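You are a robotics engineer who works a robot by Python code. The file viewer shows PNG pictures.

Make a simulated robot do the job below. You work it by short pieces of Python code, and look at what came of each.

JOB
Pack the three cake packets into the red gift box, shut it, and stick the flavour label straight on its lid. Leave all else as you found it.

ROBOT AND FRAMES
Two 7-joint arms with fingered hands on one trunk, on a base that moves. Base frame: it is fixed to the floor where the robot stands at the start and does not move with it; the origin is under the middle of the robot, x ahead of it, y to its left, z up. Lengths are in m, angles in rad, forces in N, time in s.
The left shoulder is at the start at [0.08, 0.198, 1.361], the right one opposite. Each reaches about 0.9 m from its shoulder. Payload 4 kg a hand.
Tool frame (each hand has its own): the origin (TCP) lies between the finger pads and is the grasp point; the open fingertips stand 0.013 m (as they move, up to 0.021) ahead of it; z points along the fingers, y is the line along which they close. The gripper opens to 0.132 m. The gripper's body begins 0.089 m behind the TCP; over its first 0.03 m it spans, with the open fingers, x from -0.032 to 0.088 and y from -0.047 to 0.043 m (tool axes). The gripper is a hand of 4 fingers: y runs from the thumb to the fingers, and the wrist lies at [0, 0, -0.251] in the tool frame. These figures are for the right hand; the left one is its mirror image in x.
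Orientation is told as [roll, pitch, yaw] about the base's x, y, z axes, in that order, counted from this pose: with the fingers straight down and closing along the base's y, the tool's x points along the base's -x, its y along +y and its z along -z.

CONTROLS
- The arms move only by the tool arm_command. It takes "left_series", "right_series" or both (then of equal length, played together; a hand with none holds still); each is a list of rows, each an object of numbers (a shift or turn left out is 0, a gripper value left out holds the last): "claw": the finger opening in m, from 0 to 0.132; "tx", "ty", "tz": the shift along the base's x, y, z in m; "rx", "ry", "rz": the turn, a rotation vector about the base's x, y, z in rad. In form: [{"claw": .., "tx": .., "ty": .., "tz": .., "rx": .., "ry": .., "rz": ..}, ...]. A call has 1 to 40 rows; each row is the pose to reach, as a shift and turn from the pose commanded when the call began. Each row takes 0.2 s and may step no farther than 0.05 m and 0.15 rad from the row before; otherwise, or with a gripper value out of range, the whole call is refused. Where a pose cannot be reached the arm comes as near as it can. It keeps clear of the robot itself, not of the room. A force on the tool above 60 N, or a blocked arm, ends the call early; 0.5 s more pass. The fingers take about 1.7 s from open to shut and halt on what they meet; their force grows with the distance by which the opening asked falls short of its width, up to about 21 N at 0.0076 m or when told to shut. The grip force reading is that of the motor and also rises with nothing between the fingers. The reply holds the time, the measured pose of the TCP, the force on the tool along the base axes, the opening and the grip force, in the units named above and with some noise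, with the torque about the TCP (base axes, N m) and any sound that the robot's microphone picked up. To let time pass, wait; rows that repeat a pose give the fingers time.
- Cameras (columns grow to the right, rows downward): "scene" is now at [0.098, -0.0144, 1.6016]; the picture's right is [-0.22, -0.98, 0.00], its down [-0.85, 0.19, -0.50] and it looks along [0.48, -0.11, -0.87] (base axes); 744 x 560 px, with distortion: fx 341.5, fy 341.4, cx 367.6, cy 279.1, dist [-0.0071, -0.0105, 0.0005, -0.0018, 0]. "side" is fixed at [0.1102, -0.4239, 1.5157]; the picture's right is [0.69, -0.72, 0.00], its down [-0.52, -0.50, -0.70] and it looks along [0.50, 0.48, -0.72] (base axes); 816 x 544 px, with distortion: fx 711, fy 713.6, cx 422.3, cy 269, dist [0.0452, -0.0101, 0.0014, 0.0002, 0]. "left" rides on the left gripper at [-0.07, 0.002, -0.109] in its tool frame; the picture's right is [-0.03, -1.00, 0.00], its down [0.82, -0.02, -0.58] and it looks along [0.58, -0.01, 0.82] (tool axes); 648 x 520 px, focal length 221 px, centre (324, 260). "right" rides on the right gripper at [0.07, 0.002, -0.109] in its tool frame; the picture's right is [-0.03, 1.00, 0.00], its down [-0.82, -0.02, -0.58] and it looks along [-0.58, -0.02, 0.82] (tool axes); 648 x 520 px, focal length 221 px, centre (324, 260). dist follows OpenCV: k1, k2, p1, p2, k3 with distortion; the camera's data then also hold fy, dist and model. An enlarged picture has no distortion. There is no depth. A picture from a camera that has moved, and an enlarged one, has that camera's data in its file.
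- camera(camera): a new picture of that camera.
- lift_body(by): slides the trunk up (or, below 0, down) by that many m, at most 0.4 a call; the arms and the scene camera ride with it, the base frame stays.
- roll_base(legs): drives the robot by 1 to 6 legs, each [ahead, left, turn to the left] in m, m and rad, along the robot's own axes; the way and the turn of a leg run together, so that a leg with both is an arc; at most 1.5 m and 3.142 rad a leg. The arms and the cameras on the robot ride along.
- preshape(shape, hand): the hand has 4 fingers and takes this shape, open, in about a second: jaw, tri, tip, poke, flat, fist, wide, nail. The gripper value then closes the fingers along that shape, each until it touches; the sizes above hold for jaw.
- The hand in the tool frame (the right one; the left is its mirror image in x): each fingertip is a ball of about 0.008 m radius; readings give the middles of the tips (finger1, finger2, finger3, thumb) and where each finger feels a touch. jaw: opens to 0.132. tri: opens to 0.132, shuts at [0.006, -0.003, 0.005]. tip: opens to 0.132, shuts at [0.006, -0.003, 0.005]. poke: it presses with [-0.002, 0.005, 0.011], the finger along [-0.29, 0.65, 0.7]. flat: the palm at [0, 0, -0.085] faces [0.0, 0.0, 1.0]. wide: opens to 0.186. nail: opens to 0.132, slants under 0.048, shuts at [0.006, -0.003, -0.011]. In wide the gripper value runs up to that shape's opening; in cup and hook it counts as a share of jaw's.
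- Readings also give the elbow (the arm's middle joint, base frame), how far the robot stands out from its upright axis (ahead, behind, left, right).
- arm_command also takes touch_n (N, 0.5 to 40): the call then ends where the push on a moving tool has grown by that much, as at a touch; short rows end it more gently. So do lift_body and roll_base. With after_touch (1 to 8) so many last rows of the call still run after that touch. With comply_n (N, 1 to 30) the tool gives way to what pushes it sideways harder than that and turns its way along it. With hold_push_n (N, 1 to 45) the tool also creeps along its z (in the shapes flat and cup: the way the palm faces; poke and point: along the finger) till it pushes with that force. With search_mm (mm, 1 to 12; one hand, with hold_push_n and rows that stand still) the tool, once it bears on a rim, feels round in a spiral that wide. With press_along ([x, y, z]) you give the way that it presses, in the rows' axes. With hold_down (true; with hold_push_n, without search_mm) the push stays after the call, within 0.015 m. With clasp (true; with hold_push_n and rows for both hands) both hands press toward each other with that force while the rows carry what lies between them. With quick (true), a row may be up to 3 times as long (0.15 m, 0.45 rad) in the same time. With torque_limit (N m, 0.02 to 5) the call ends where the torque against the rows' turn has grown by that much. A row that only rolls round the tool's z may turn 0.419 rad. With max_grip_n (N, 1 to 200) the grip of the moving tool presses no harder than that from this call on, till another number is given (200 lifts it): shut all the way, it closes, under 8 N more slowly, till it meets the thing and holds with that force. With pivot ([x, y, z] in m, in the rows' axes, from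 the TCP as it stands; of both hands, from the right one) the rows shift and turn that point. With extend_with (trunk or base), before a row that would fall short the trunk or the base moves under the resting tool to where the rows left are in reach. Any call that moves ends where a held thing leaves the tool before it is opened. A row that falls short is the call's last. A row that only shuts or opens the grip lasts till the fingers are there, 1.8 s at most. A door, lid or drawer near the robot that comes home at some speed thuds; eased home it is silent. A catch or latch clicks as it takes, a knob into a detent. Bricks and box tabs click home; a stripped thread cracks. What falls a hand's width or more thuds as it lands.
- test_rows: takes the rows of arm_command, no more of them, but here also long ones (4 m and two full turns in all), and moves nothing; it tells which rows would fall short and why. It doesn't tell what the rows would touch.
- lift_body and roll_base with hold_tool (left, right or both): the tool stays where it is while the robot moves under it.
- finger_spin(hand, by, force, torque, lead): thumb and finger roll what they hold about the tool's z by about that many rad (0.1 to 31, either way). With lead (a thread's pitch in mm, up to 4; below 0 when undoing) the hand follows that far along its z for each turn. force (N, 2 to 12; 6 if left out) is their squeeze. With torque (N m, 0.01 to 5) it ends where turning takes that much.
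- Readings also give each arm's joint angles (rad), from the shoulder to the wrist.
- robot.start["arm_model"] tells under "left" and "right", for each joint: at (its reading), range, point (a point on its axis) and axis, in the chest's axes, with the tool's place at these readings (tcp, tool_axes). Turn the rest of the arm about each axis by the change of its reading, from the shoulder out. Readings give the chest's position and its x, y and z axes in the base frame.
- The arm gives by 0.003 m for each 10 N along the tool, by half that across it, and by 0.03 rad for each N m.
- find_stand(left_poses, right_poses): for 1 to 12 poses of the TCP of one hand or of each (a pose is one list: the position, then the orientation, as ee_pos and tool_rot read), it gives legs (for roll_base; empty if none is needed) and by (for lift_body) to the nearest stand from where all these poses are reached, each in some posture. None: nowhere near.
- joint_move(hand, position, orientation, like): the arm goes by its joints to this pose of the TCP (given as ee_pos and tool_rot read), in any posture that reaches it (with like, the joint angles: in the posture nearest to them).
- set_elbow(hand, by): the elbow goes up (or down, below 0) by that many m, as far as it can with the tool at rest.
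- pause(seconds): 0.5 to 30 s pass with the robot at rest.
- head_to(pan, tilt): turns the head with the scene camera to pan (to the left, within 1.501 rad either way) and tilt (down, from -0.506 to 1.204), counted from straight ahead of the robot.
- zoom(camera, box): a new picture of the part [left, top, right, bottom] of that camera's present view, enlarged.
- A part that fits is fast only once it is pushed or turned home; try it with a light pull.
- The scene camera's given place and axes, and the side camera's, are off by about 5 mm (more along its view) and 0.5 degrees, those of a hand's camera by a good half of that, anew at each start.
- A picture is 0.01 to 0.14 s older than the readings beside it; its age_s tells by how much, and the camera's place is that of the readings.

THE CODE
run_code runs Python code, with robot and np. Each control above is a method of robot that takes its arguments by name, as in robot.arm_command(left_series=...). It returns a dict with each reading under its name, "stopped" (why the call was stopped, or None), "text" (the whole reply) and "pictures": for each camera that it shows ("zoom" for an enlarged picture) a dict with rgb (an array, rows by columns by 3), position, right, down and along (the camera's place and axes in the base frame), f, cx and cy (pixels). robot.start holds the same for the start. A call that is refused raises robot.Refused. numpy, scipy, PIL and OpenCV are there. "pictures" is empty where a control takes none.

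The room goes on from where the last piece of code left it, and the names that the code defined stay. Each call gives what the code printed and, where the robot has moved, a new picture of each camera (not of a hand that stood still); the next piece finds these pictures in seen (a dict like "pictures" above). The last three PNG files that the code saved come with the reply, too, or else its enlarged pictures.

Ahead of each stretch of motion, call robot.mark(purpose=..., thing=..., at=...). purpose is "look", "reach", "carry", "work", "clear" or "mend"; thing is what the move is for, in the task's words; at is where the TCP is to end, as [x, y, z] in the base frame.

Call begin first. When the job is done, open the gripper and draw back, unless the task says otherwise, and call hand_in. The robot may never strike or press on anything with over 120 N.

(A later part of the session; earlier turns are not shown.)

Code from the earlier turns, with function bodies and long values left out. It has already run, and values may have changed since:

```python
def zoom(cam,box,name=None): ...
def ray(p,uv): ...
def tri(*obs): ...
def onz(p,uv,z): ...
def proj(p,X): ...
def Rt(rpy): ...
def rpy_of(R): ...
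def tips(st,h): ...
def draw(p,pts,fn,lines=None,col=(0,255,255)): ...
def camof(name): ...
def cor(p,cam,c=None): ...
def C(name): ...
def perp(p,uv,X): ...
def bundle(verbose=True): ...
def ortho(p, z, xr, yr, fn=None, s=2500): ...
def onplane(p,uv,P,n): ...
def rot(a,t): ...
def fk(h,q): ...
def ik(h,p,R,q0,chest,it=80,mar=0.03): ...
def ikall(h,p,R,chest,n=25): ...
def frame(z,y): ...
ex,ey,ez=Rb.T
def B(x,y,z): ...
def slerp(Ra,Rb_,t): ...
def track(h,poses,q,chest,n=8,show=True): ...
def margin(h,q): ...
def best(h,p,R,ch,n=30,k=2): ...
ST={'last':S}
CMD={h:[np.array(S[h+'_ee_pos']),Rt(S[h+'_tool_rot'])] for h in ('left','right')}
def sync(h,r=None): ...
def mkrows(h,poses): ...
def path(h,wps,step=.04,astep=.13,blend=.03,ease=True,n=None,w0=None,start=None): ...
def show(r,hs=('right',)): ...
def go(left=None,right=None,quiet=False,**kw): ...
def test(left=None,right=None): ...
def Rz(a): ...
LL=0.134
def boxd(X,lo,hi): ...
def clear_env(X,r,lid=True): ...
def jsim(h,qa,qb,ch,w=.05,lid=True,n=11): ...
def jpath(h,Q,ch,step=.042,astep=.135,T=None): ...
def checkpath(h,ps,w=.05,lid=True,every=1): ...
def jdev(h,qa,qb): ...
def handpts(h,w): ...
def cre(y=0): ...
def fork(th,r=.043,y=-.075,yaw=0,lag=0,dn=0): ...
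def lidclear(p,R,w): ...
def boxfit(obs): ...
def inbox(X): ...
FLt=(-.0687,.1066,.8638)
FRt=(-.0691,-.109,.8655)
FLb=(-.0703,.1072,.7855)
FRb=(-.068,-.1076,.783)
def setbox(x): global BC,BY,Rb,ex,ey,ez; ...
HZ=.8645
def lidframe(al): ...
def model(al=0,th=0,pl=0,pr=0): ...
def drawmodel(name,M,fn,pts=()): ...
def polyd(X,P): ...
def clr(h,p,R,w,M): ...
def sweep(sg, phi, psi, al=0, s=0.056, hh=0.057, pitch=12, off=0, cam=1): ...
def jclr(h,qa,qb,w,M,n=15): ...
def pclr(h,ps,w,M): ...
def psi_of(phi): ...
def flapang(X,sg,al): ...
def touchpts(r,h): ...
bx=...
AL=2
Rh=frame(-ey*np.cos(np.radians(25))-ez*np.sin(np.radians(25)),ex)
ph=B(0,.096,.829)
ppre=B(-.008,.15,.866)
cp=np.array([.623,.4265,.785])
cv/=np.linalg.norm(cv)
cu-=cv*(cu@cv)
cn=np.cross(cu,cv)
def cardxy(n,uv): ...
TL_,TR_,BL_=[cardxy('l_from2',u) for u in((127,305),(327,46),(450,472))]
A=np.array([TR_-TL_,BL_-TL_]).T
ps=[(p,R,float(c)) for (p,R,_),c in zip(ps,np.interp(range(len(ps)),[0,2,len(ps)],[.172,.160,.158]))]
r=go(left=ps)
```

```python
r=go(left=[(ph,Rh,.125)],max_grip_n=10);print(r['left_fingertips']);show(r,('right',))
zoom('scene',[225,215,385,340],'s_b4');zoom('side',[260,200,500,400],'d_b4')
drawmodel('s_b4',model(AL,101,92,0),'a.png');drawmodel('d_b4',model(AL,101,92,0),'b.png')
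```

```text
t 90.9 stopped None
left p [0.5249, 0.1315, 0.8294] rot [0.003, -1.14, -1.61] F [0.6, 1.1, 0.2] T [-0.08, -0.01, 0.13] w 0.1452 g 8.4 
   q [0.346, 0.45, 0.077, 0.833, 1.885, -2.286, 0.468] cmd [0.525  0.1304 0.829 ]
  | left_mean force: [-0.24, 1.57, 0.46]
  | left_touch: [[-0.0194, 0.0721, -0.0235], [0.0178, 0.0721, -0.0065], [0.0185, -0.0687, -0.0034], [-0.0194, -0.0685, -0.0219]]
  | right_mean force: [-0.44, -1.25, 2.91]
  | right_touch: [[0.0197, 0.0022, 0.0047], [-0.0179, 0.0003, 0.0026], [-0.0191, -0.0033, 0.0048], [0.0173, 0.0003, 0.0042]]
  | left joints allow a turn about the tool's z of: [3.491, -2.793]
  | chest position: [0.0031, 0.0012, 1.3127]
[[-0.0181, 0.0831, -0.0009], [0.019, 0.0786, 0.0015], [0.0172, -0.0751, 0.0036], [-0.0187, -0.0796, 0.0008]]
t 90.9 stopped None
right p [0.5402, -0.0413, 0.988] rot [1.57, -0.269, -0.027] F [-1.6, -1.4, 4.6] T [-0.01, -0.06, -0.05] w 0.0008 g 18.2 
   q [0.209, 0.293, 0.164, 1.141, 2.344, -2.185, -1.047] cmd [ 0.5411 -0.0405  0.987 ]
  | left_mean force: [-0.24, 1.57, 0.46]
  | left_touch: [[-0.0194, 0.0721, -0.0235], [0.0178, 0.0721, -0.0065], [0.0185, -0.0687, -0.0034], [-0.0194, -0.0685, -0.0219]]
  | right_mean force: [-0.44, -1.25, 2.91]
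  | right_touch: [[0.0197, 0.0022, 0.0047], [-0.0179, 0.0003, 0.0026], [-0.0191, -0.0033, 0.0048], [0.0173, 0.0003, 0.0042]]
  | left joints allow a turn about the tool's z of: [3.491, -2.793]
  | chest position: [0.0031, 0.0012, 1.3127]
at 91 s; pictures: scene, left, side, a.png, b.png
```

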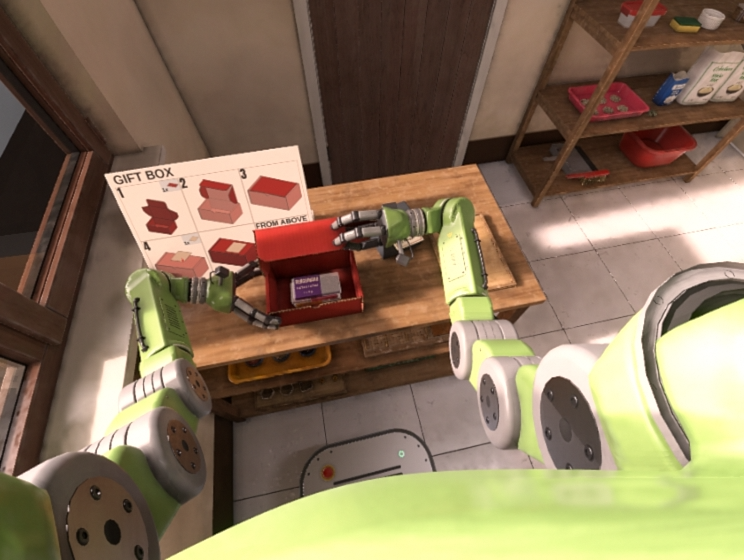

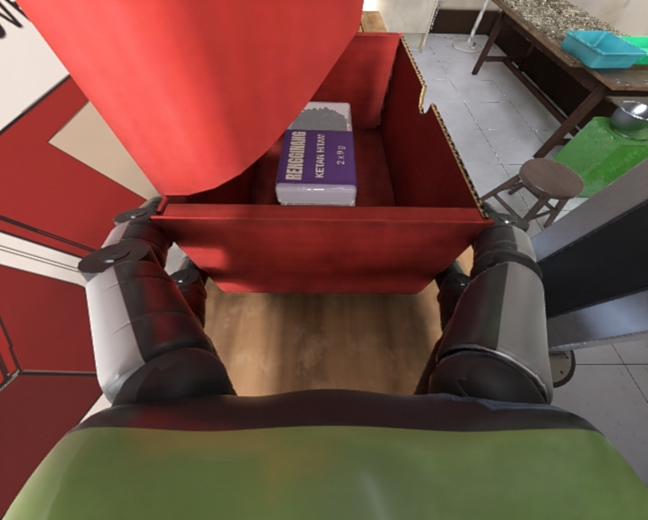

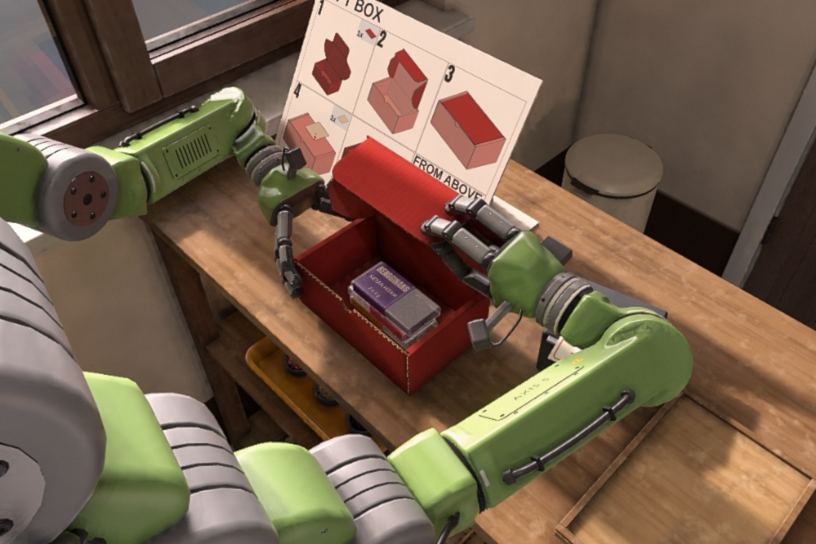

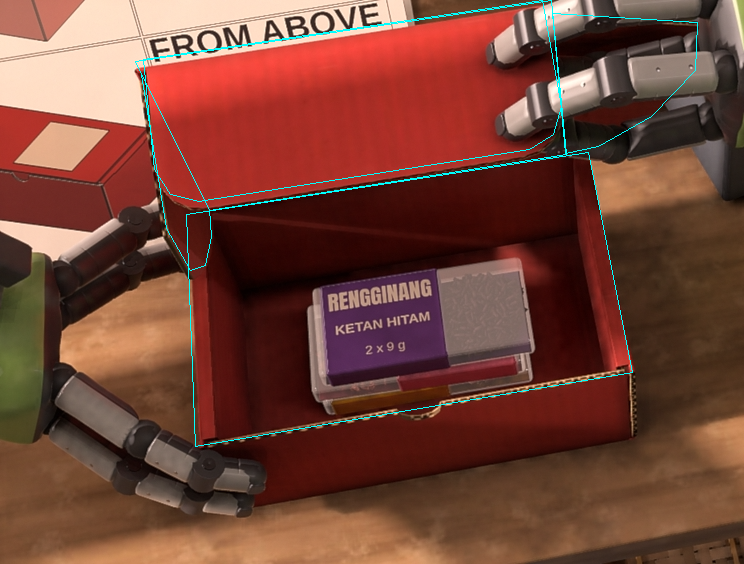

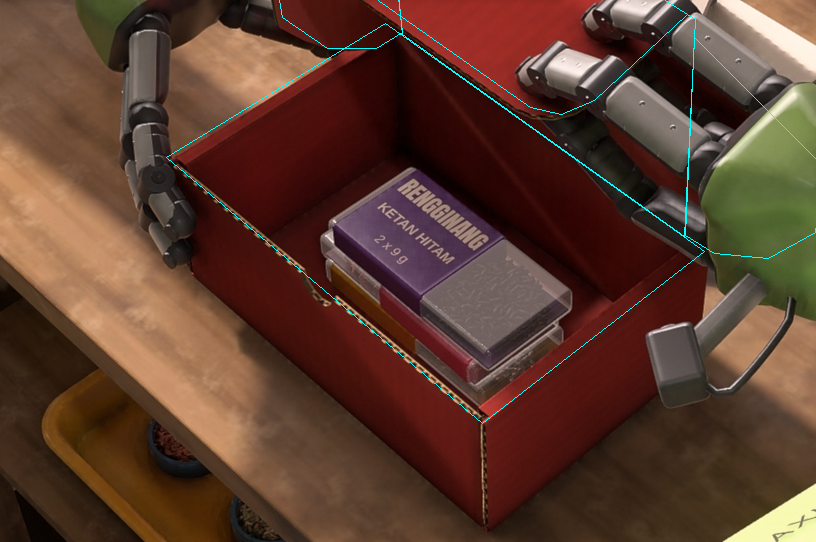

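```python
bx=boxfit([('s_b4',(633,372),FRt),('s_b4',(635,437),FRb),('s_b4',(203,444),FLt),('d_b4',(176,160),FLt),('d_b4',(486,419),FRt),('d_b4',(489,528),FRb)])
setbox(bx)
p0,R0r=CMD['right']
piv=np.array([.5822,-.0415,.9985])
def back_roll(d,dy=0):
    Q=rot(R0r[:,2],np.radians(d));return piv+Q@(p0-piv)+R0r[:,2]*dy,Q@R0r
print(back_roll(10)[0]-p0)
rel=[(*back_roll(6),0.0),(*back_roll(14),0.0),(*back_roll(22),0.0),(*back_roll(29),.012),(*back_roll(34,-.004),.022),(*back_roll(35,-.02),.024),(*back_roll(35,-.05),.024)]
pc_,Rc_=sweep(-1,0,20,1,off=.016,cam=-1)
app=path('right',[(B(.05,-.19,.995),slerp(rel[-1][1],Rc_,.45),.012),(pc_-ey*.045+ez*.02,sweep(-1,0,24,1,cam=-1)[1],.003),(pc_,Rc_,.003)],step=.03,astep=.12,blend=.025,start=rel[-1][:2],w0=.024)
Mn=model(1,62,92,0)
print(len(app),pclr('right',app,.003,Mn))
phis=np.r_[0,np.linspace(8,125,13),131,135]
def psi2(phi): return np.interp(phi,[0,30,60,90,115,135,150],[20,23,29,40,52,63,72])
sw=[sweep(-1,f,psi2(f),1,hh=.055,cam=-1) for f in phis]
print(pclr('right',sw,.003,Mn))
test(right=rel+app+sw)
```

```text
box [ 0.5227  0.0334 -0.0393] rms 0.000498190028702652
[-0.0014  0.      0.0073]
9 {'table': 0.097, 'box': 0.061, 'disp': 0.025, 'card': 0.135, 'sill': 0.568, 'lid': 0.035, 'tuck': 0.03, 'L': 0.219, 'R': 0.008}
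{'table': 0.094, 'box': 0.014, 'disp': 0.022, 'card': 0.125, 'sill': 0.48, 'lid': 0.018, 'tuck': 0.048, 'L': 0.149, 'R': -0.01}
every row is in reach
right fingertips at the last pose, as now bent (base frame): [[0.542, -0.031, 0.927], [0.555, -0.065, 0.925], [0.554, -0.065, 0.912], [0.538, -0.031, 0.915]]
at 91 s; pictures: scene, side
```

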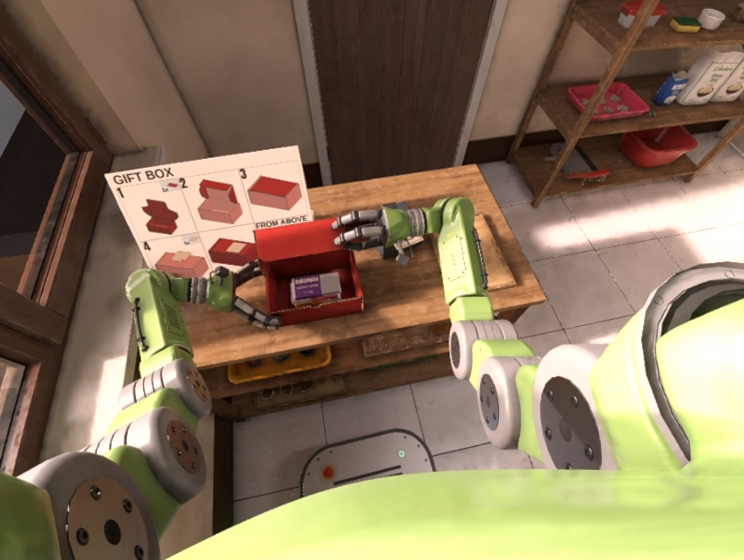

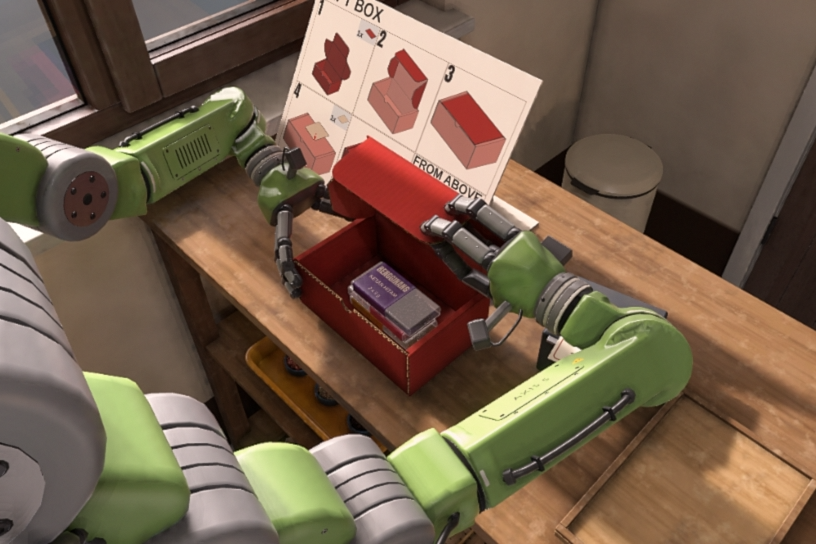

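```python
robot.mark(purpose='clear',thing='front flap of the gift box lid',at=list(rel[-1][0]))
r=go(right=rel)
if not r['stopped']:
    robot.mark(purpose='reach',thing='right flap of the gift box lid',at=list(pc_))
    r=go(right=app)
zoom('scene',[225,180,405,340],'s_r0');zoom('side',[280,80,560,400],'d_r0')
drawmodel('s_r0',model(1,60,92,0),'a.png');drawmodel('d_r0',model(1,60,92,0),'b.png')
```

```text
t 92.9 stopped None
right p [0.5401, -0.0907, 1.0142] rot [1.57, 0.345, -0.022] F [-0.2, 0.7, 0.7] T [0.0, 0.0, -0.01] w 0.0248 g 0.0 
   q [0.311, 0.291, 0.257, 1.103, 2.475, -2.361, -0.262] cmd [ 0.5408 -0.0905  1.0126]
  | left_touch: [[-0.0205, 0.0719, -0.0221], [0.0183, 0.071, -0.0047], [0.0174, -0.0691, -0.0035], [-0.0197, -0.069, -0.0208]]
  | right joints allow a turn about the tool's z of: [3.316, -2.618]
  | chest position: [0.0032, 0.001, 1.3126]
t 95.2 stopped None
right p [0.6231, -0.1337, 0.9252] rot [1.361, -0.005, -0.388] F [0.8, 0.0, 0.2] T [0.01, -0.05, -0.01] w 0.0025 g 0.0 
   q [0.349, 0.375, 0.115, 1.042, 1.95, -1.845, -1.023] cmd [ 0.6254 -0.1346  0.923 ]
  | left_touch: [[-0.0194, 0.0713, -0.022], [0.0176, 0.0727, -0.0037], [0.0181, -0.0688, -0.0021], [-0.0198, -0.0678, -0.0219]]
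  | right joints allow a turn about the tool's z of: [4.189, -1.92]
  | chest position: [0.0035, 0.0008, 1.3126]
at 95 s; pictures: scene, right, side, a.png, b.png
```

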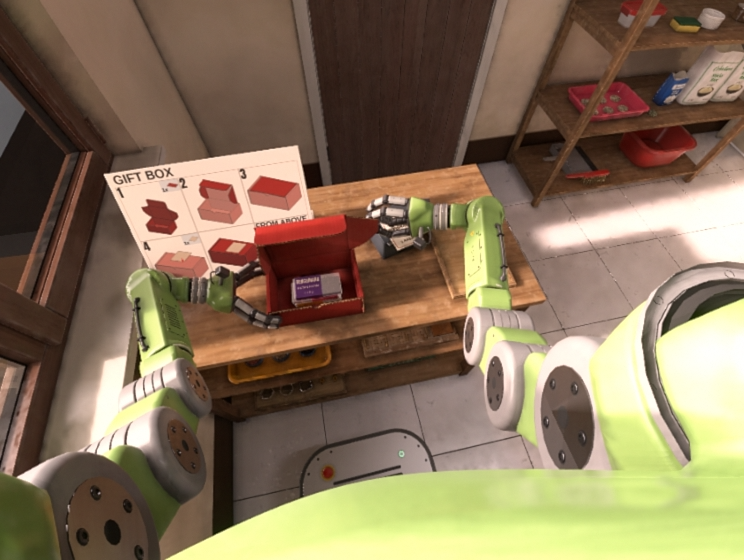

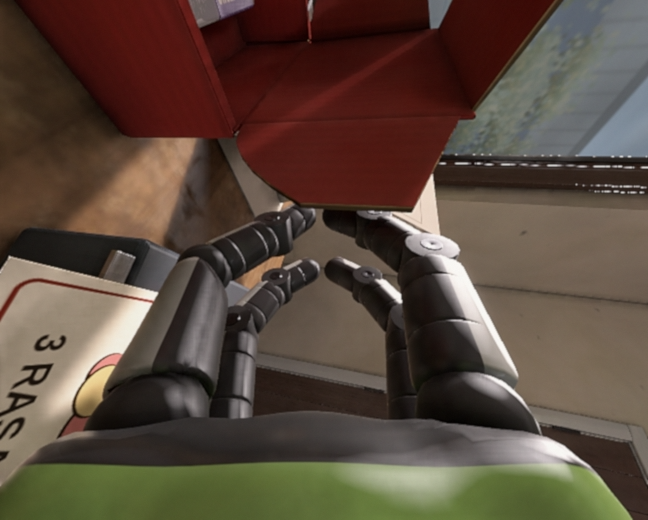

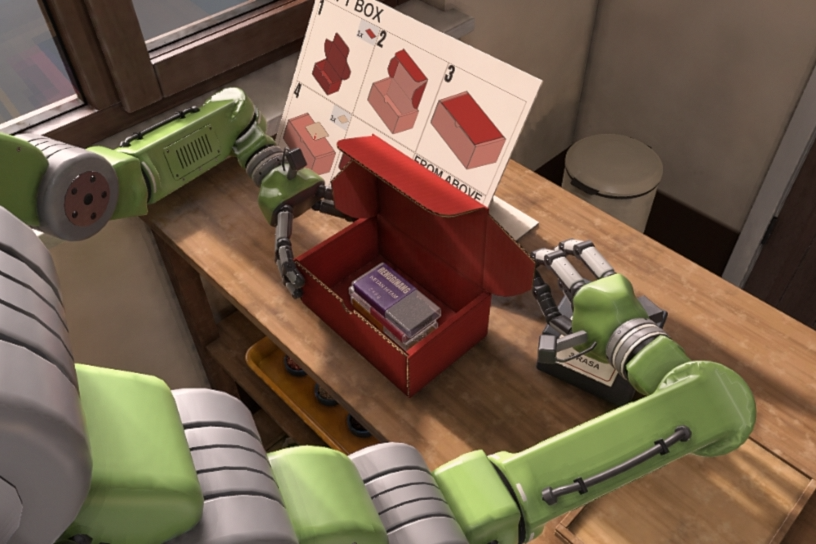

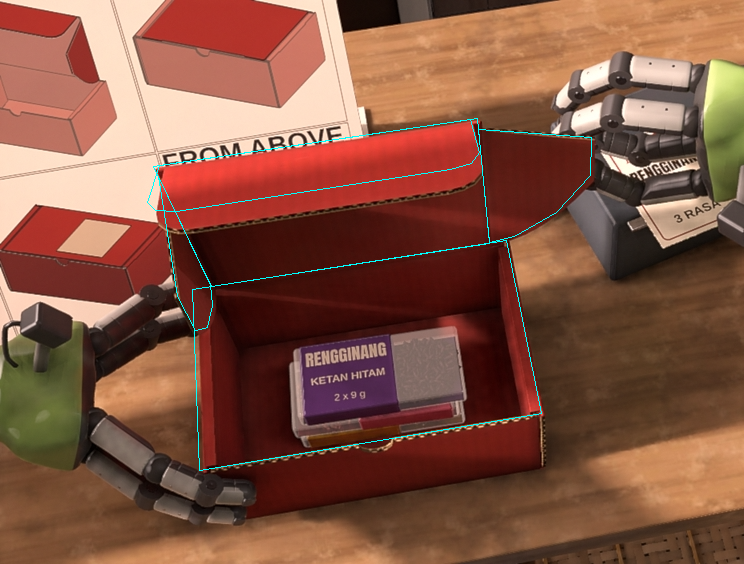

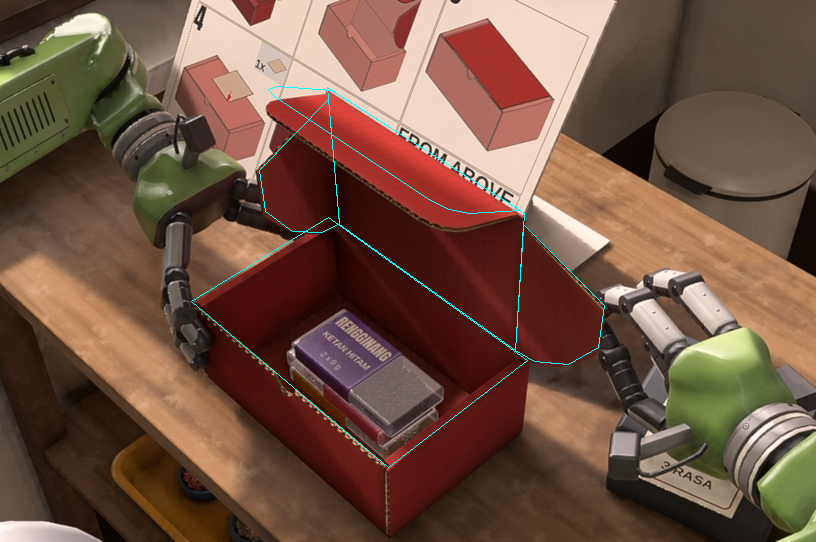

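```python
robot.mark(purpose='work',thing='right flap of the gift box lid',at=list(sw[-1][0]))
r=go(right=sw);show(r,('left',))
print([flapang(X,-1,1) for X in touchpts(r,'right')])
zoom('scene',[225,180,405,340],'s_r1');zoom('side',[280,80,560,400],'d_r1')
drawmodel('s_r1',model(1,70,92,137),'a.png');drawmodel('d_r1',model(1,70,92,137),'b.png')
```

```text
t 98.9 stopped None
right p [0.5447, -0.0516, 0.9202] rot [1.355, -0.005, -1.141] F [-0.6, -1.6, 0.1] T [0.03, 0.0, 0.04] w 0.0025 g 0.2 
   q [-0.182, -0.469, 0.332, 1.773, 0.831, -0.429, -0.639] cmd [ 0.5455 -0.05    0.9197]
  | left_touch: [[-0.0198, 0.0731, -0.0214], [0.0173, 0.0727, -0.0028], [0.019, -0.0686, -0.0023], [-0.0201, -0.0678, -0.0197]]
  | right_touch: [[0.0228, 0.0076, 0.0132], -, -, -]
  | right joints allow a turn about the tool's z of: [5.061, -2.443]
  | chest position: [0.0022, -0.0002, 1.3126]
t 98.9 stopped None
left p [0.5238, 0.132, 0.8292] rot [-0.004, -1.141, -1.605] F [0.8, 1.2, 0.7] T [-0.11, 0.0, 0.16] w 0.1427 g 9.9 
   q [0.344, 0.452, 0.075, 0.829, 1.883, -2.283, 0.466] cmd [0.525  0.1304 0.829 ]
  | left_touch: [[-0.0198, 0.0731, -0.0214], [0.0173, 0.0727, -0.0028], [0.019, -0.0686, -0.0023], [-0.0201, -0.0678, -0.0197]]
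  | right_touch: [[0.0228, 0.0076, 0.0132], -, -, -]
  | right joints allow a turn about the tool's z of: [5.061, -2.443]
  | chest position: [0.0022, -0.0002, 1.3126]
[(134.6, 0.0568, 0.0609)]
at 99 s; pictures: scene, right, side, a.png, b.png
```

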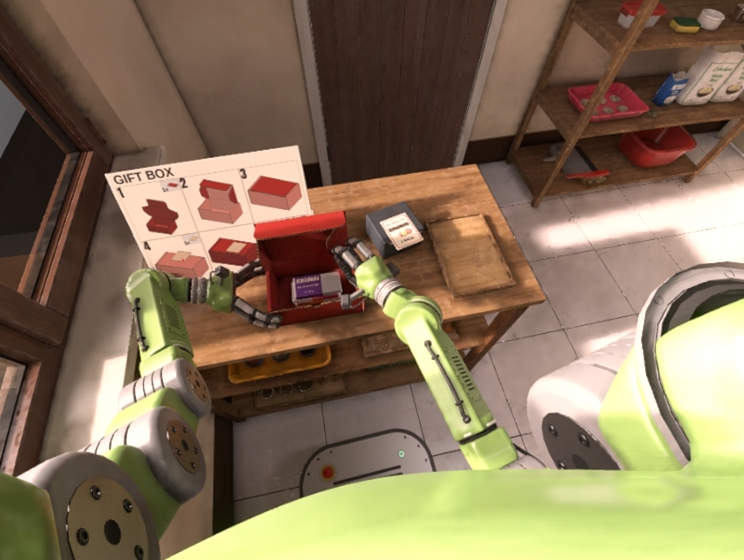

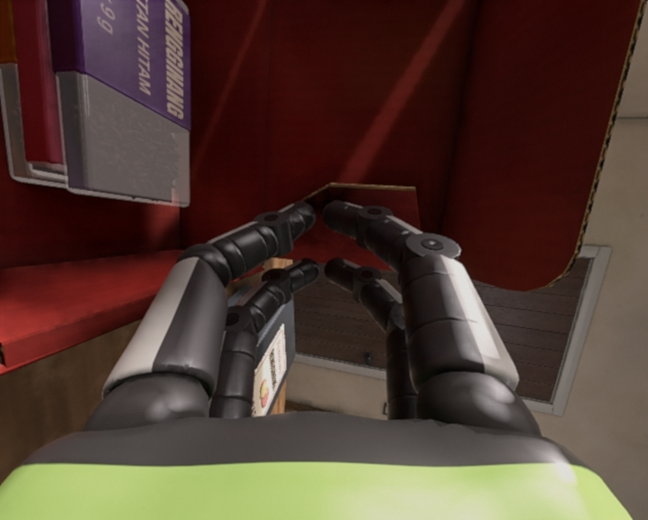

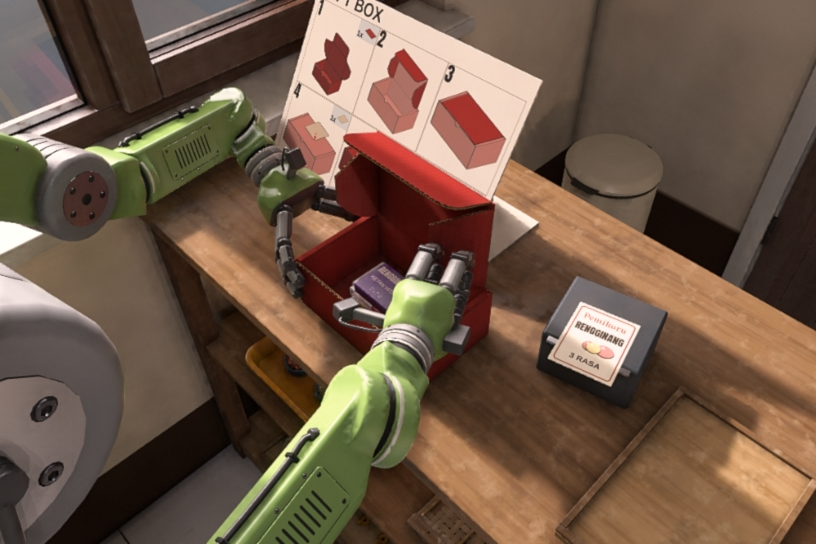

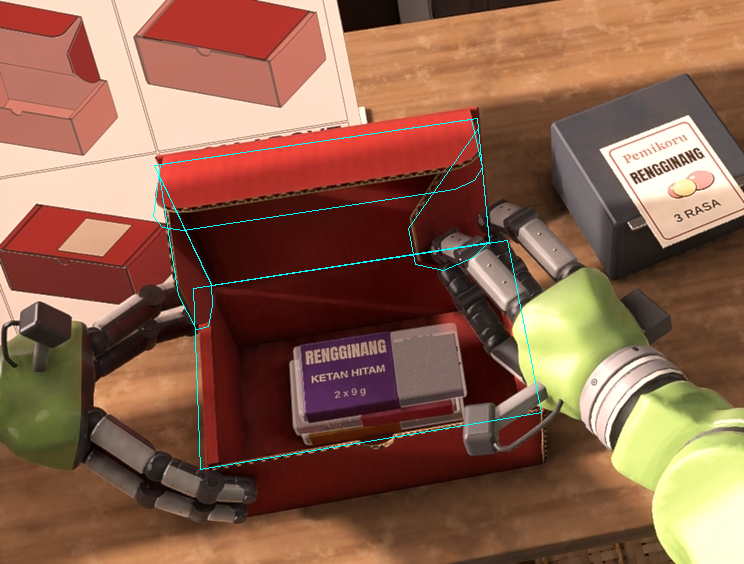

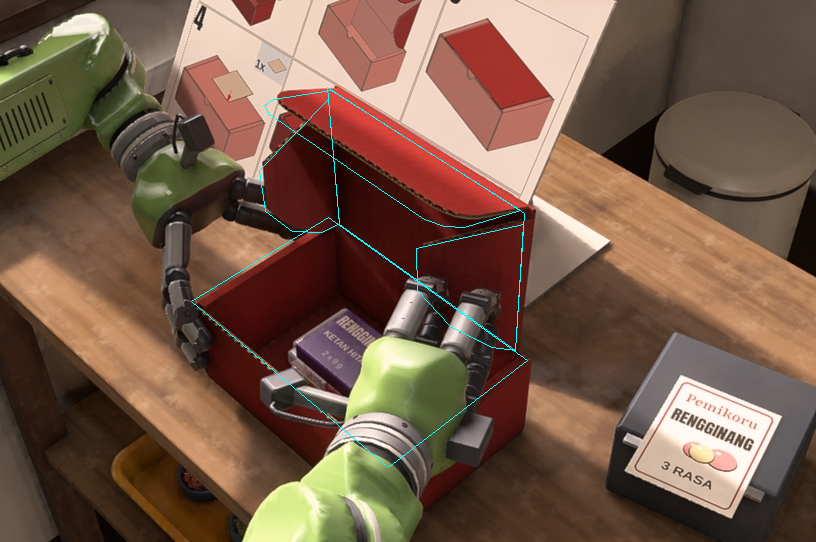

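```python
sw2=[sweep(-1,f,psi,1,hh=.055,cam=-1) for f,psi in((139,64),(142,65))]
r=go(right=sw2)
print([flapang(X,-1,-3.5) for X in touchpts(r,'right')])
zoom('side',[280,80,560,400],'d_r2');drawmodel('d_r2',model(-3.5,70,92,139),'c.png')
back=[sweep(-1,f,psi,1,s=s_,hh=hh,cam=-1) for f,psi,s_,hh in((133,65,.057,.055),(118,65,.059,.055),(100,65,.063,.056),(86,65,.076,.058),(80,65,.092,.062))]
robot.mark(purpose='clear',thing='right flap of the gift box lid',at=list(back[-1][0]))
r=go(right=back)
zoom('scene',[225,180,405,340],'s_r3');zoom('side',[280,80,560,400],'d_r3')
drawmodel('s_r3',model(1,70,92,92),'a.png');drawmodel('d_r3',model(1,70,92,92),'b.png')
```

```text
t 99.7 stopped None
right p [0.5469, -0.0448, 0.921] rot [1.356, -0.008, -1.169] F [-1.6, -1.4, -0.8] T [-0.01, -0.01, 0.05] w 0.0025 g 0.1 
   q [-0.232, -0.489, 0.38, 1.735, 0.646, -0.365, -0.483] cmd [ 0.5494 -0.0448  0.9198]
  | left_touch: [[-0.0202, 0.0728, -0.021], [0.0177, 0.0738, -0.0031], [0.018, -0.0677, -0.0004], [-0.0199, -0.0676, -0.0198]]
  | right_touch: [[0.0235, 0.0083, 0.0141], -, -, -]
  | right joints allow a turn about the tool's z of: [5.236, -2.618]
  | chest position: [0.0023, -0.0003, 1.3126]
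[(138.8, 0.0635, 0.059)]
t 101.4 stopped None
right p [0.4956, -0.1061, 0.9271] rot [1.359, -0.004, -1.177] F [-0.2, -0.6, 0.3] T [-0.02, 0.01, 0.04] w 0.0022 g 0.1 
   q [0.021, -0.595, 0.243, 1.965, 1.157, -0.557, -0.913] cmd [ 0.4998 -0.1066  0.926 ]
  | left_touch: [[-0.0199, 0.0727, -0.0193], [0.0177, 0.0729, -0.0018], [0.0177, -0.0675, -0.002], [-0.0196, -0.0687, -0.0192]]
  | right joints allow a turn about the tool's z of: [4.538, -2.094]
  | chest position: [0.0022, -0.0003, 1.3127]
at 101 s; pictures: scene, right, side, c.png, a.png, b.png
```

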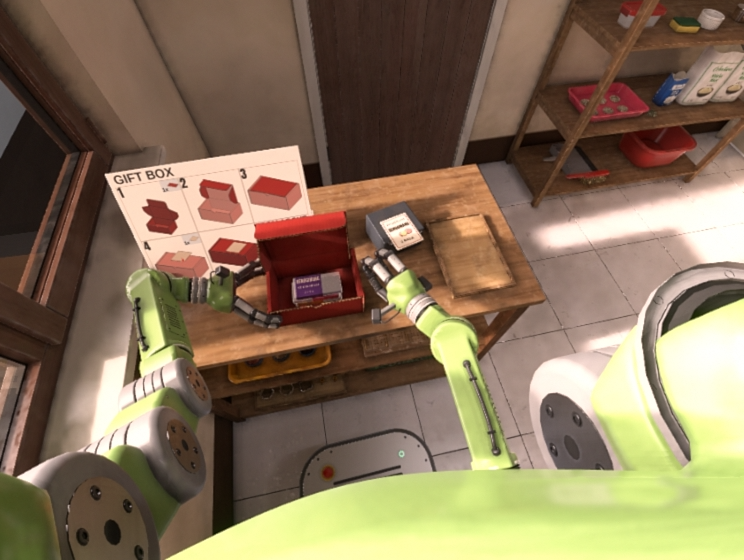

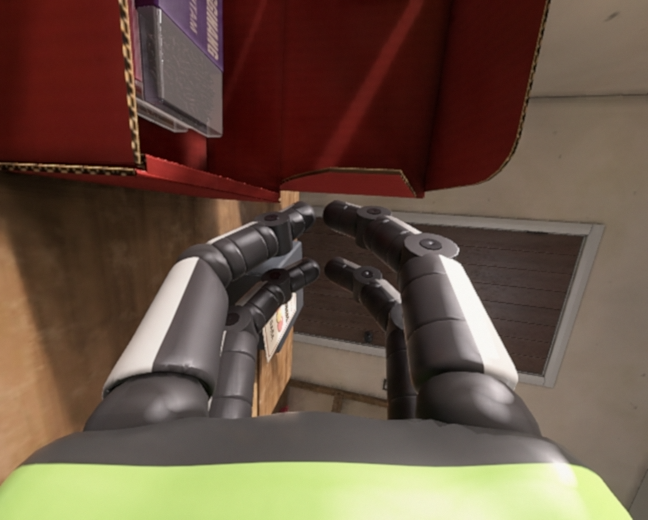

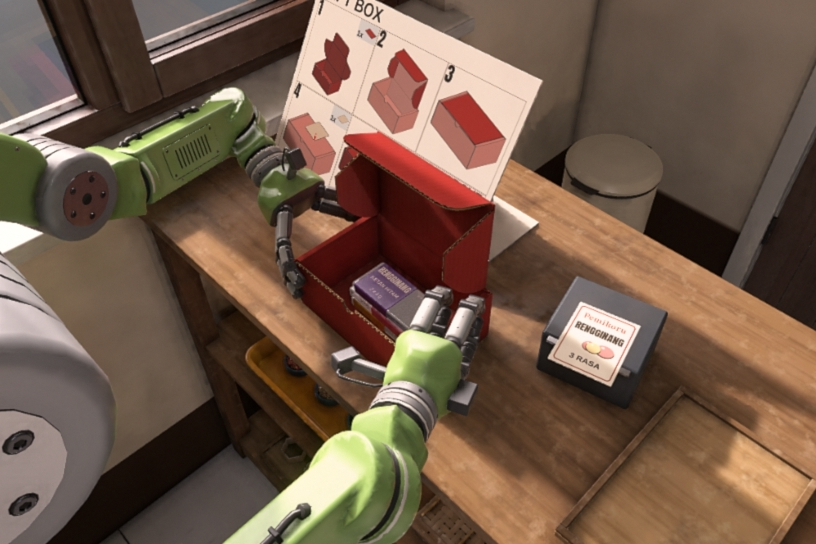

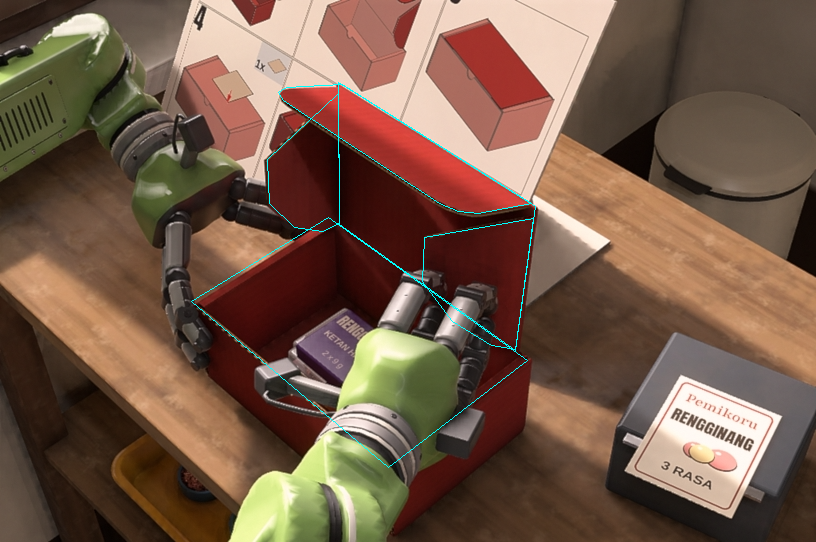

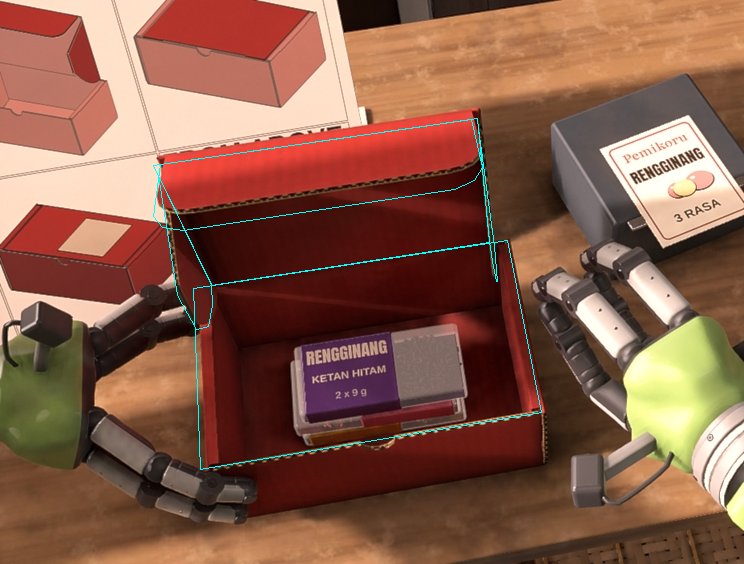

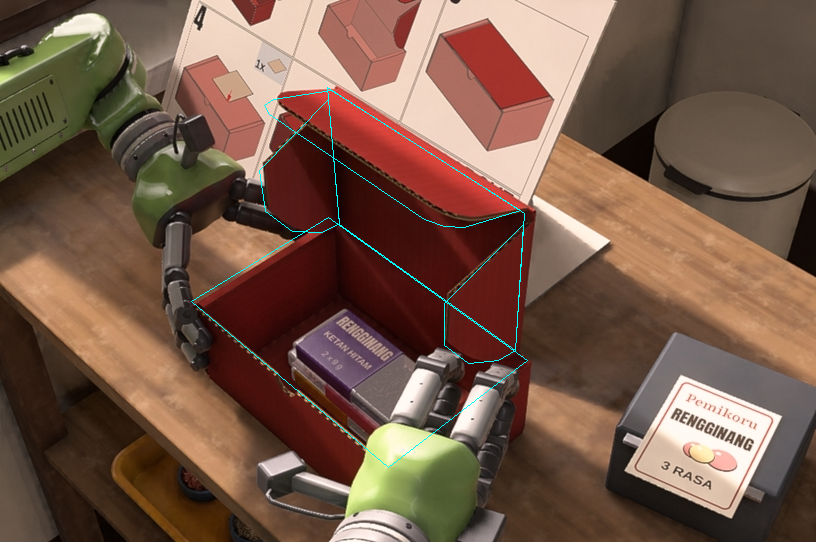

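```python
zoom('scene',[245,205,375,335],'s_r4');zoom('side',[285,120,505,400],'d_r4');zoom('right',[100,0,560,260],'r_r4')
```

```text
at 101 s; pictures: 157_zoom.png, 158_zoom.png, 159_zoom.png
```

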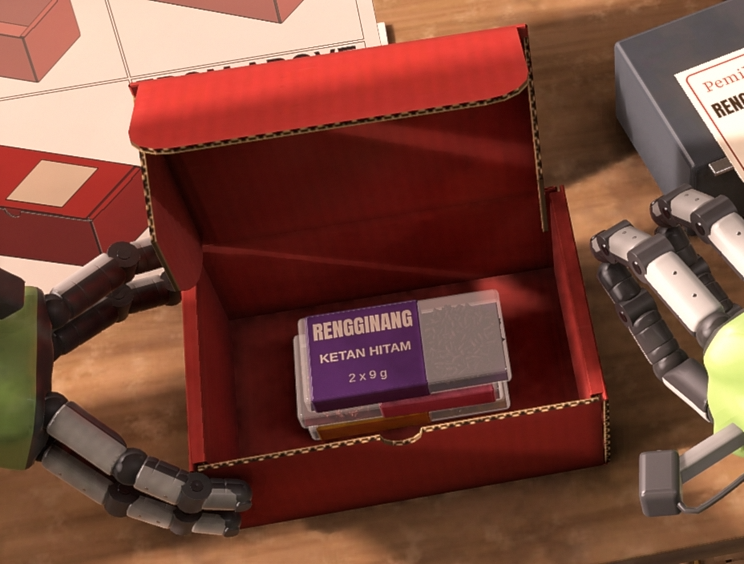

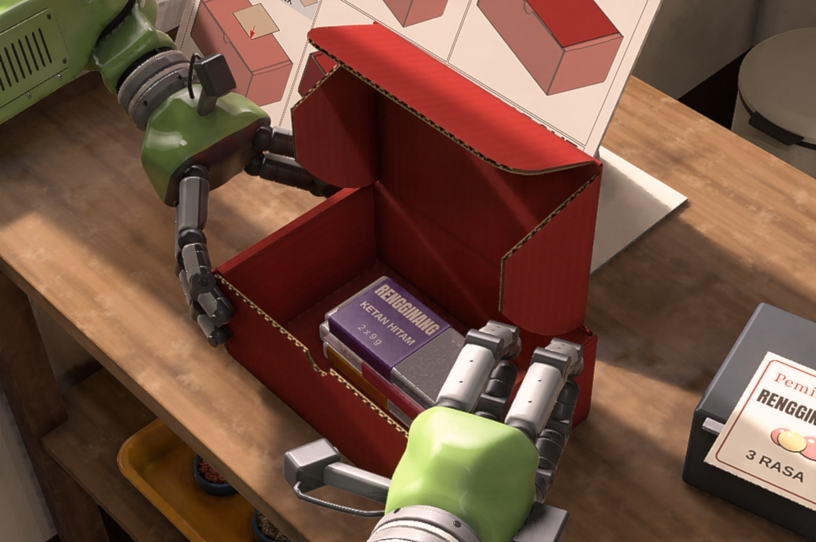

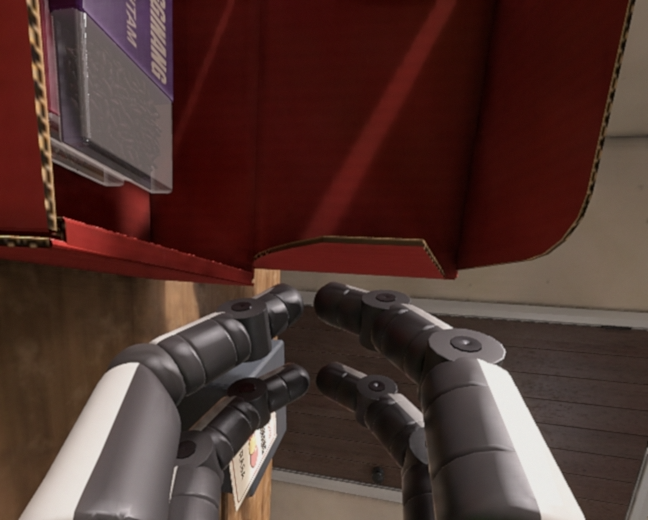

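```python
BRt=(.0677,-.11,.8651)
bx=boxfit([('s_r4',(195,468),FLt),('s_r4',(605,399),FRt),('s_r4',(607,461),FRb),('s_r4',(563,187),BRt),('d_r4',(216,273),FLt),('d_r4',(596,336),BRt)])
setbox(bx)
for n,a,b in(('TL',(130,84),(374,22)),('TR',(527,25),(601,160))):
    X=inbox(tri((C('s_r4'),a),(C('d_r4'),b))[0]);print(n,X,np.degrees(np.arctan2(.0695-X[0],X[2]-HZ)))
for n,sg,a,b in(('Lu',1,(153,238),(293,107)),('Ll',1,(178,290),(297,160)),('Ru',-1,(539,168),(502,257)),('Rl',-1,(545,231),(501,311))):
    X,e=tri((C('s_r4'),a),(C('d_r4'),b));print(n,inbox(X),e,flapang(X,sg,-2.5))
def Rclose(g):
    g=np.radians(g);return frame(ex*np.cos(g)-ez*np.sin(g),ex*np.sin(g)+ez*np.cos(g))
RP=.0078
def closepose(al,th,g,b,y=-.02,w=None,off=0):
    H,U,N=lidframe(al);R=Rclose(g);K=H+U*LL+ey*y
    Pb=K-U*b-N*(RP+off)
    t_=np.radians(th);u=U*np.cos(t_)+N*np.sin(t_);n=-U*np.sin(t_)+N*np.cos(t_)
    if w is None:
        t=((Pb-K)@n+RP)/(R[:,1]@n);w=t-.016
    t=w+.016;Pf=Pb-R[:,1]*t
    tz=np.interp(w,[0,.03,.06,.09,.115,.132],[.005,.005,.008,.008,.0062,.005])
    return (Pb+Pf)/2-R[:,2]*tz,R,w,(Pf-K)@u,(Pf-K)@n
q=np.array(ST['last']['right_joint angles']);ch=np.array(ST['last']['chest position'])
def itrack(h,q,pa,Ra,pb,Rb_,n=10):
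    for t in np.linspace(0,1,n+1)[1:]: q,e=ik(h,pa+(pb-pa)*t,slerp(Ra,Rb_,t),q,ch)
    return q,e
pa,Ra=CMD['right']
for al,th,g,b,w in[(-2.5,70,75,.025,.10),(10,70,75,.026,.095),(20,75,75,.028,.09),(30,85,75,.03,None),(40,98,73,.035,None),(50,110,70,.04,None),(58,110,65,.04,None),(65,110,60,.04,None)]:
    p,R,w,rr_,nn=closepose(al,th,g,b,w=w);q,e=itrack('right',q,pa,Ra,p,R);pa,Ra=p,R
    print(al,np.round(p,3),'w %.3f r %.3f n %.3f'%(w,rr_,nn),np.round(q,2),round(e,3),{k:v for k,v in clr('right',p,R,w,model(al,th,92,92)).items() if v<.03})
```

```text
box [ 0.5226  0.0311 -0.0342] rms 0.0005742032494327859
TL [0.0737 0.0965 0.998 ] -1.8168498013517747
TR [ 0.0727 -0.0975  1.0006] -1.3402817962604907
Lu [0.0026 0.0957 0.9692] [0.0002, 0.0002] (91.0, 0.0714, 0.1017)
Ll [0.0002 0.0955 0.9263] [0.0004, 0.0004] (91.2, 0.072, 0.0588)
Ru [ 0.0027 -0.0912  0.9715] [0.003, 0.003] (94.7, 0.0716, 0.104)
Rl [ 0.0008 -0.0908  0.9246] [0.0001, 0.0001] (95.0, 0.0716, 0.057)
-2.5 [0.546 0.01  0.965] w 0.100 r 0.076 n 0.091 [-0.48  0.    1.08  0.98  0.71 -2.3   1.31] 0.0 {'lid': -0.005, 'tuck': -0.005}
10 [0.525 0.011 0.965] w 0.095 r 0.084 n 0.069 [-0.51 -0.09  1.13  1.03  0.73 -2.34  1.36] 0.0 {'lid': -0.002, 'tuck': 0.001}
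20 [0.509 0.012 0.961] w 0.090 r 0.090 n 0.043 [-0.53 -0.15  1.16  1.07  0.73 -2.35  1.38] 0.0 {'lid': -0.002, 'tuck': 0.006}
30 [0.442 0.014 0.936] w 0.197 r 0.199 n -0.008 [-0.63 -0.41  1.21  1.26  0.7  -2.34  1.47] 0.0 {'lid': -0.01, 'tuck': -0.009}
40 [0.491 0.012 0.941] w 0.069 r 0.070 n -0.008 [-0.56 -0.25  1.13  1.18  0.65 -2.27  1.36] 0.0 {'lid': -0.001, 'tuck': 0.001}
50 [0.493 0.012 0.926] w 0.047 r 0.047 n -0.008 [-0.58 -0.27  1.06  1.24  0.55 -2.16  1.3 ] 0.0 {'lid': -0.001, 'tuck': -0.001}
58 [0.486 0.012 0.914] w 0.044 r 0.043 n -0.008 [-0.62 -0.34  1.    1.35  0.42 -2.03  1.27] 0.0 {'box': 0.023, 'lid': -0.001, 'tuck': -0.001}
65 [0.481 0.013 0.902] w 0.043 r 0.040 n -0.008 [-0.66 -0.4   0.94  1.43  0.28 -1.89  1.24] 0.0 {'box': 0.01, 'lid': -0.001, 'tuck': -0.001}
at 101 s; pictures: none, as the robot has not moved
```

```python
YC=-.02
def tzw(w): return np.interp(w,[0,.03,.06,.09,.115,.132],[.005,.005,.007,.008,.0062,.005])
def hook(al,g,w,b=.03,off=0,y=None):
    p,R,w,_,_=closepose(al,70,g,b,y=YC if y is None else y,w=w,off=off);return p,R,float(w)
def pinch(al,th,b=.03,r=.046,dw=0):
    H,U,N=lidframe(al);K=H+U*LL+ey*YC;t_=np.radians(th);u=U*np.cos(t_)+N*np.sin(t_);n=-U*np.sin(t_)+N*np.cos(t_)
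    Pb=K-U*b-N*RP;Pf=K+u*r-n*RP;d=Pb-Pf;g=np.degrees(np.arctan2(d@ex,d@ez));R=Rclose(g);w=np.linalg.norm(d)-.016
    return (Pb+Pf)/2-R[:,2]*tzw(w),R,float(w+dw)
A0=-1.6
pre=hook(A0,85,.11,off=.012)
app=path('right',[(B(-.01,-.15,.965),slerp(CMD['right'][1],pre[1],.45),.05),(pre[0]-ey*.125+ez*.012,slerp(CMD['right'][1],pre[1],.93),.11),(pre[0]-ey*.08,pre[1],.11),pre],step=.035,blend=.02)
print(len(app),pclr('right',app,.1,model(A0,70,92,95)))
ph1=[hook(a,g,w) for a,g,w in((0,85,.11),(7,85,.11),(14,85,.11),(21,86,.11),(28,87,.108),(35,88,.105),(41,89,.098),(46,89,.085),(49,89,.072))]
ph2=[pinch(50,t) for t in(70,76,83,90,97,103,108,110)]
ph3=[pinch(a,110) for a in(53,56,59,62,64)]
als=[0,7,14,21,28,35,41,46,49]+[50]*8+[53,56,59,62,64];ths=[70]*9+[70,76,83,90,97,103,108,110]+[110]*5
q=np.array(ST['last']['right_joint angles']);pa,Ra=CMD['right']
for x in app: q,e=itrack('right',q,pa,Ra,x[0],x[1],3);pa,Ra=x[:2]
print(np.round(q,2),e)
for x,al,th in zip(ph1+ph2+ph3,als,ths):
    q,e=itrack('right',q,pa,Ra,x[0],x[1],3);pa,Ra=x[:2]
    print(al,th,np.round(x[0],3),'g %.0f w %.3f'%(np.degrees(np.arcsin(-x[1][2,2])),x[2]),np.round(q[4:],2),round(e,3),{k:v for k,v in clr('right',x[0],x[1],x[2],model(al,th,92,95)).items() if v<.02})
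test(right=app[::2]+[app[-1]]+ph1+ph2+ph3)
```

```text
15 {'table': 0.108, 'box': 0.039, 'disp': 0.076, 'card': 0.084, 'sill': 0.429, 'lid': 0.007, 'tuck': 0.007, 'L': 0.09, 'R': 0.011}
[-0.44  0.17  1.11  0.7   0.89 -2.43  1.39] 4.599677689366735e-05
0 70 [0.536 0.011 0.97 ] g 85 w 0.110 [ 0.91 -2.46  1.42] 0.0 {'lid': -0.003, 'tuck': -0.003}
7 70 [0.523 0.011 0.97 ] g 85 w 0.110 [ 0.93 -2.48  1.45] 0.0 {'lid': -0.002, 'tuck': 0.0}
14 70 [0.51  0.012 0.968] g 85 w 0.110 [ 0.94 -2.5   1.48] 0.0 {'lid': -0.002, 'tuck': 0.004}
21 70 [0.498 0.012 0.967] g 86 w 0.110 [ 0.96 -2.52  1.51] 0.0 {'lid': -0.002, 'tuck': 0.009}
28 70 [0.487 0.012 0.963] g 87 w 0.108 [ 0.99 -2.54  1.53] 0.0 {'lid': -0.001, 'tuck': 0.013}
35 70 [0.477 0.013 0.959] g 88 w 0.105 [ 1.   -2.55  1.55] 0.0 {'lid': -0.001, 'tuck': 0.016}
41 70 [0.472 0.013 0.955] g 89 w 0.098 [ 1.02 -2.55  1.55] 0.0 {'lid': -0.0, 'tuck': 0.012}
46 70 [0.471 0.013 0.949] g 89 w 0.085 [ 1.   -2.54  1.54] 0.0 {'lid': 0.0, 'tuck': 0.01}
49 70 [0.474 0.013 0.946] g 89 w 0.072 [ 0.99 -2.52  1.53] 0.0 {'lid': 0.0, 'tuck': 0.009}
50 70 [0.481 0.013 0.943] g 88 w 0.056 [ 0.96 -2.49  1.5 ] 0.0 {'lid': -0.001, 'tuck': -0.0}
50 76 [0.481 0.013 0.94 ] g 84 w 0.054 [ 0.88 -2.43  1.46] 0.0 {'lid': -0.001, 'tuck': -0.001}
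50 83 [0.482 0.012 0.938] g 80 w 0.052 [ 0.78 -2.36  1.42] 0.0 {'lid': -0.001, 'tuck': -0.001}
50 90 [0.483 0.012 0.935] g 75 w 0.050 [ 0.68 -2.28  1.37] 0.0 {'lid': -0.001, 'tuck': -0.001}
50 97 [0.485 0.012 0.933] g 71 w 0.047 [ 0.57 -2.18  1.32] 0.0 {'lid': -0.001, 'tuck': -0.001}
50 103 [0.486 0.012 0.931] g 67 w 0.045 [ 0.48 -2.1   1.29] 0.0 {'lid': -0.002, 'tuck': -0.001}
50 108 [0.488 0.012 0.929] g 63 w 0.043 [ 0.4  -2.03  1.26] 0.0 {'lid': -0.002, 'tuck': -0.001}
50 110 [0.488 0.012 0.929] g 62 w 0.042 [ 0.36 -2.    1.25] 0.0 {'lid': -0.002, 'tuck': -0.001}
53 110 [0.485 0.012 0.923] g 59 w 0.042 [ 0.28 -1.92  1.24] 0.0 {'lid': -0.002, 'tuck': -0.001}
56 110 [0.482 0.012 0.918] g 56 w 0.042 [ 0.2  -1.84  1.23] 0.0 {'lid': -0.002, 'tuck': -0.001}
59 110 [0.48  0.013 0.912] g 53 w 0.042 [ 0.12 -1.77  1.23] 0.0 {'box': 0.017, 'lid': -0.002, 'tuck': -0.001}
62 110 [0.477 0.013 0.906] g 50 w 0.042 [ 0.04 -1.69  1.24] 0.0 {'box': 0.01, 'lid': -0.002, 'tuck': -0.001}
64 110 [0.476 0.013 0.902] g 48 w 0.042 [-0.02 -1.64  1.25] 0.0 {'box': 0.005, 'lid': -0.002, 'tuck': -0.001}
every row is in reach
right fingertips at the last pose, as now bent (base frame): [[0.486, 0.03, 0.905], [0.483, -0.005, 0.905], [0.47, -0.005, 0.893], [0.471, 0.031, 0.891]]
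at 101 s; pictures: scene, side
```

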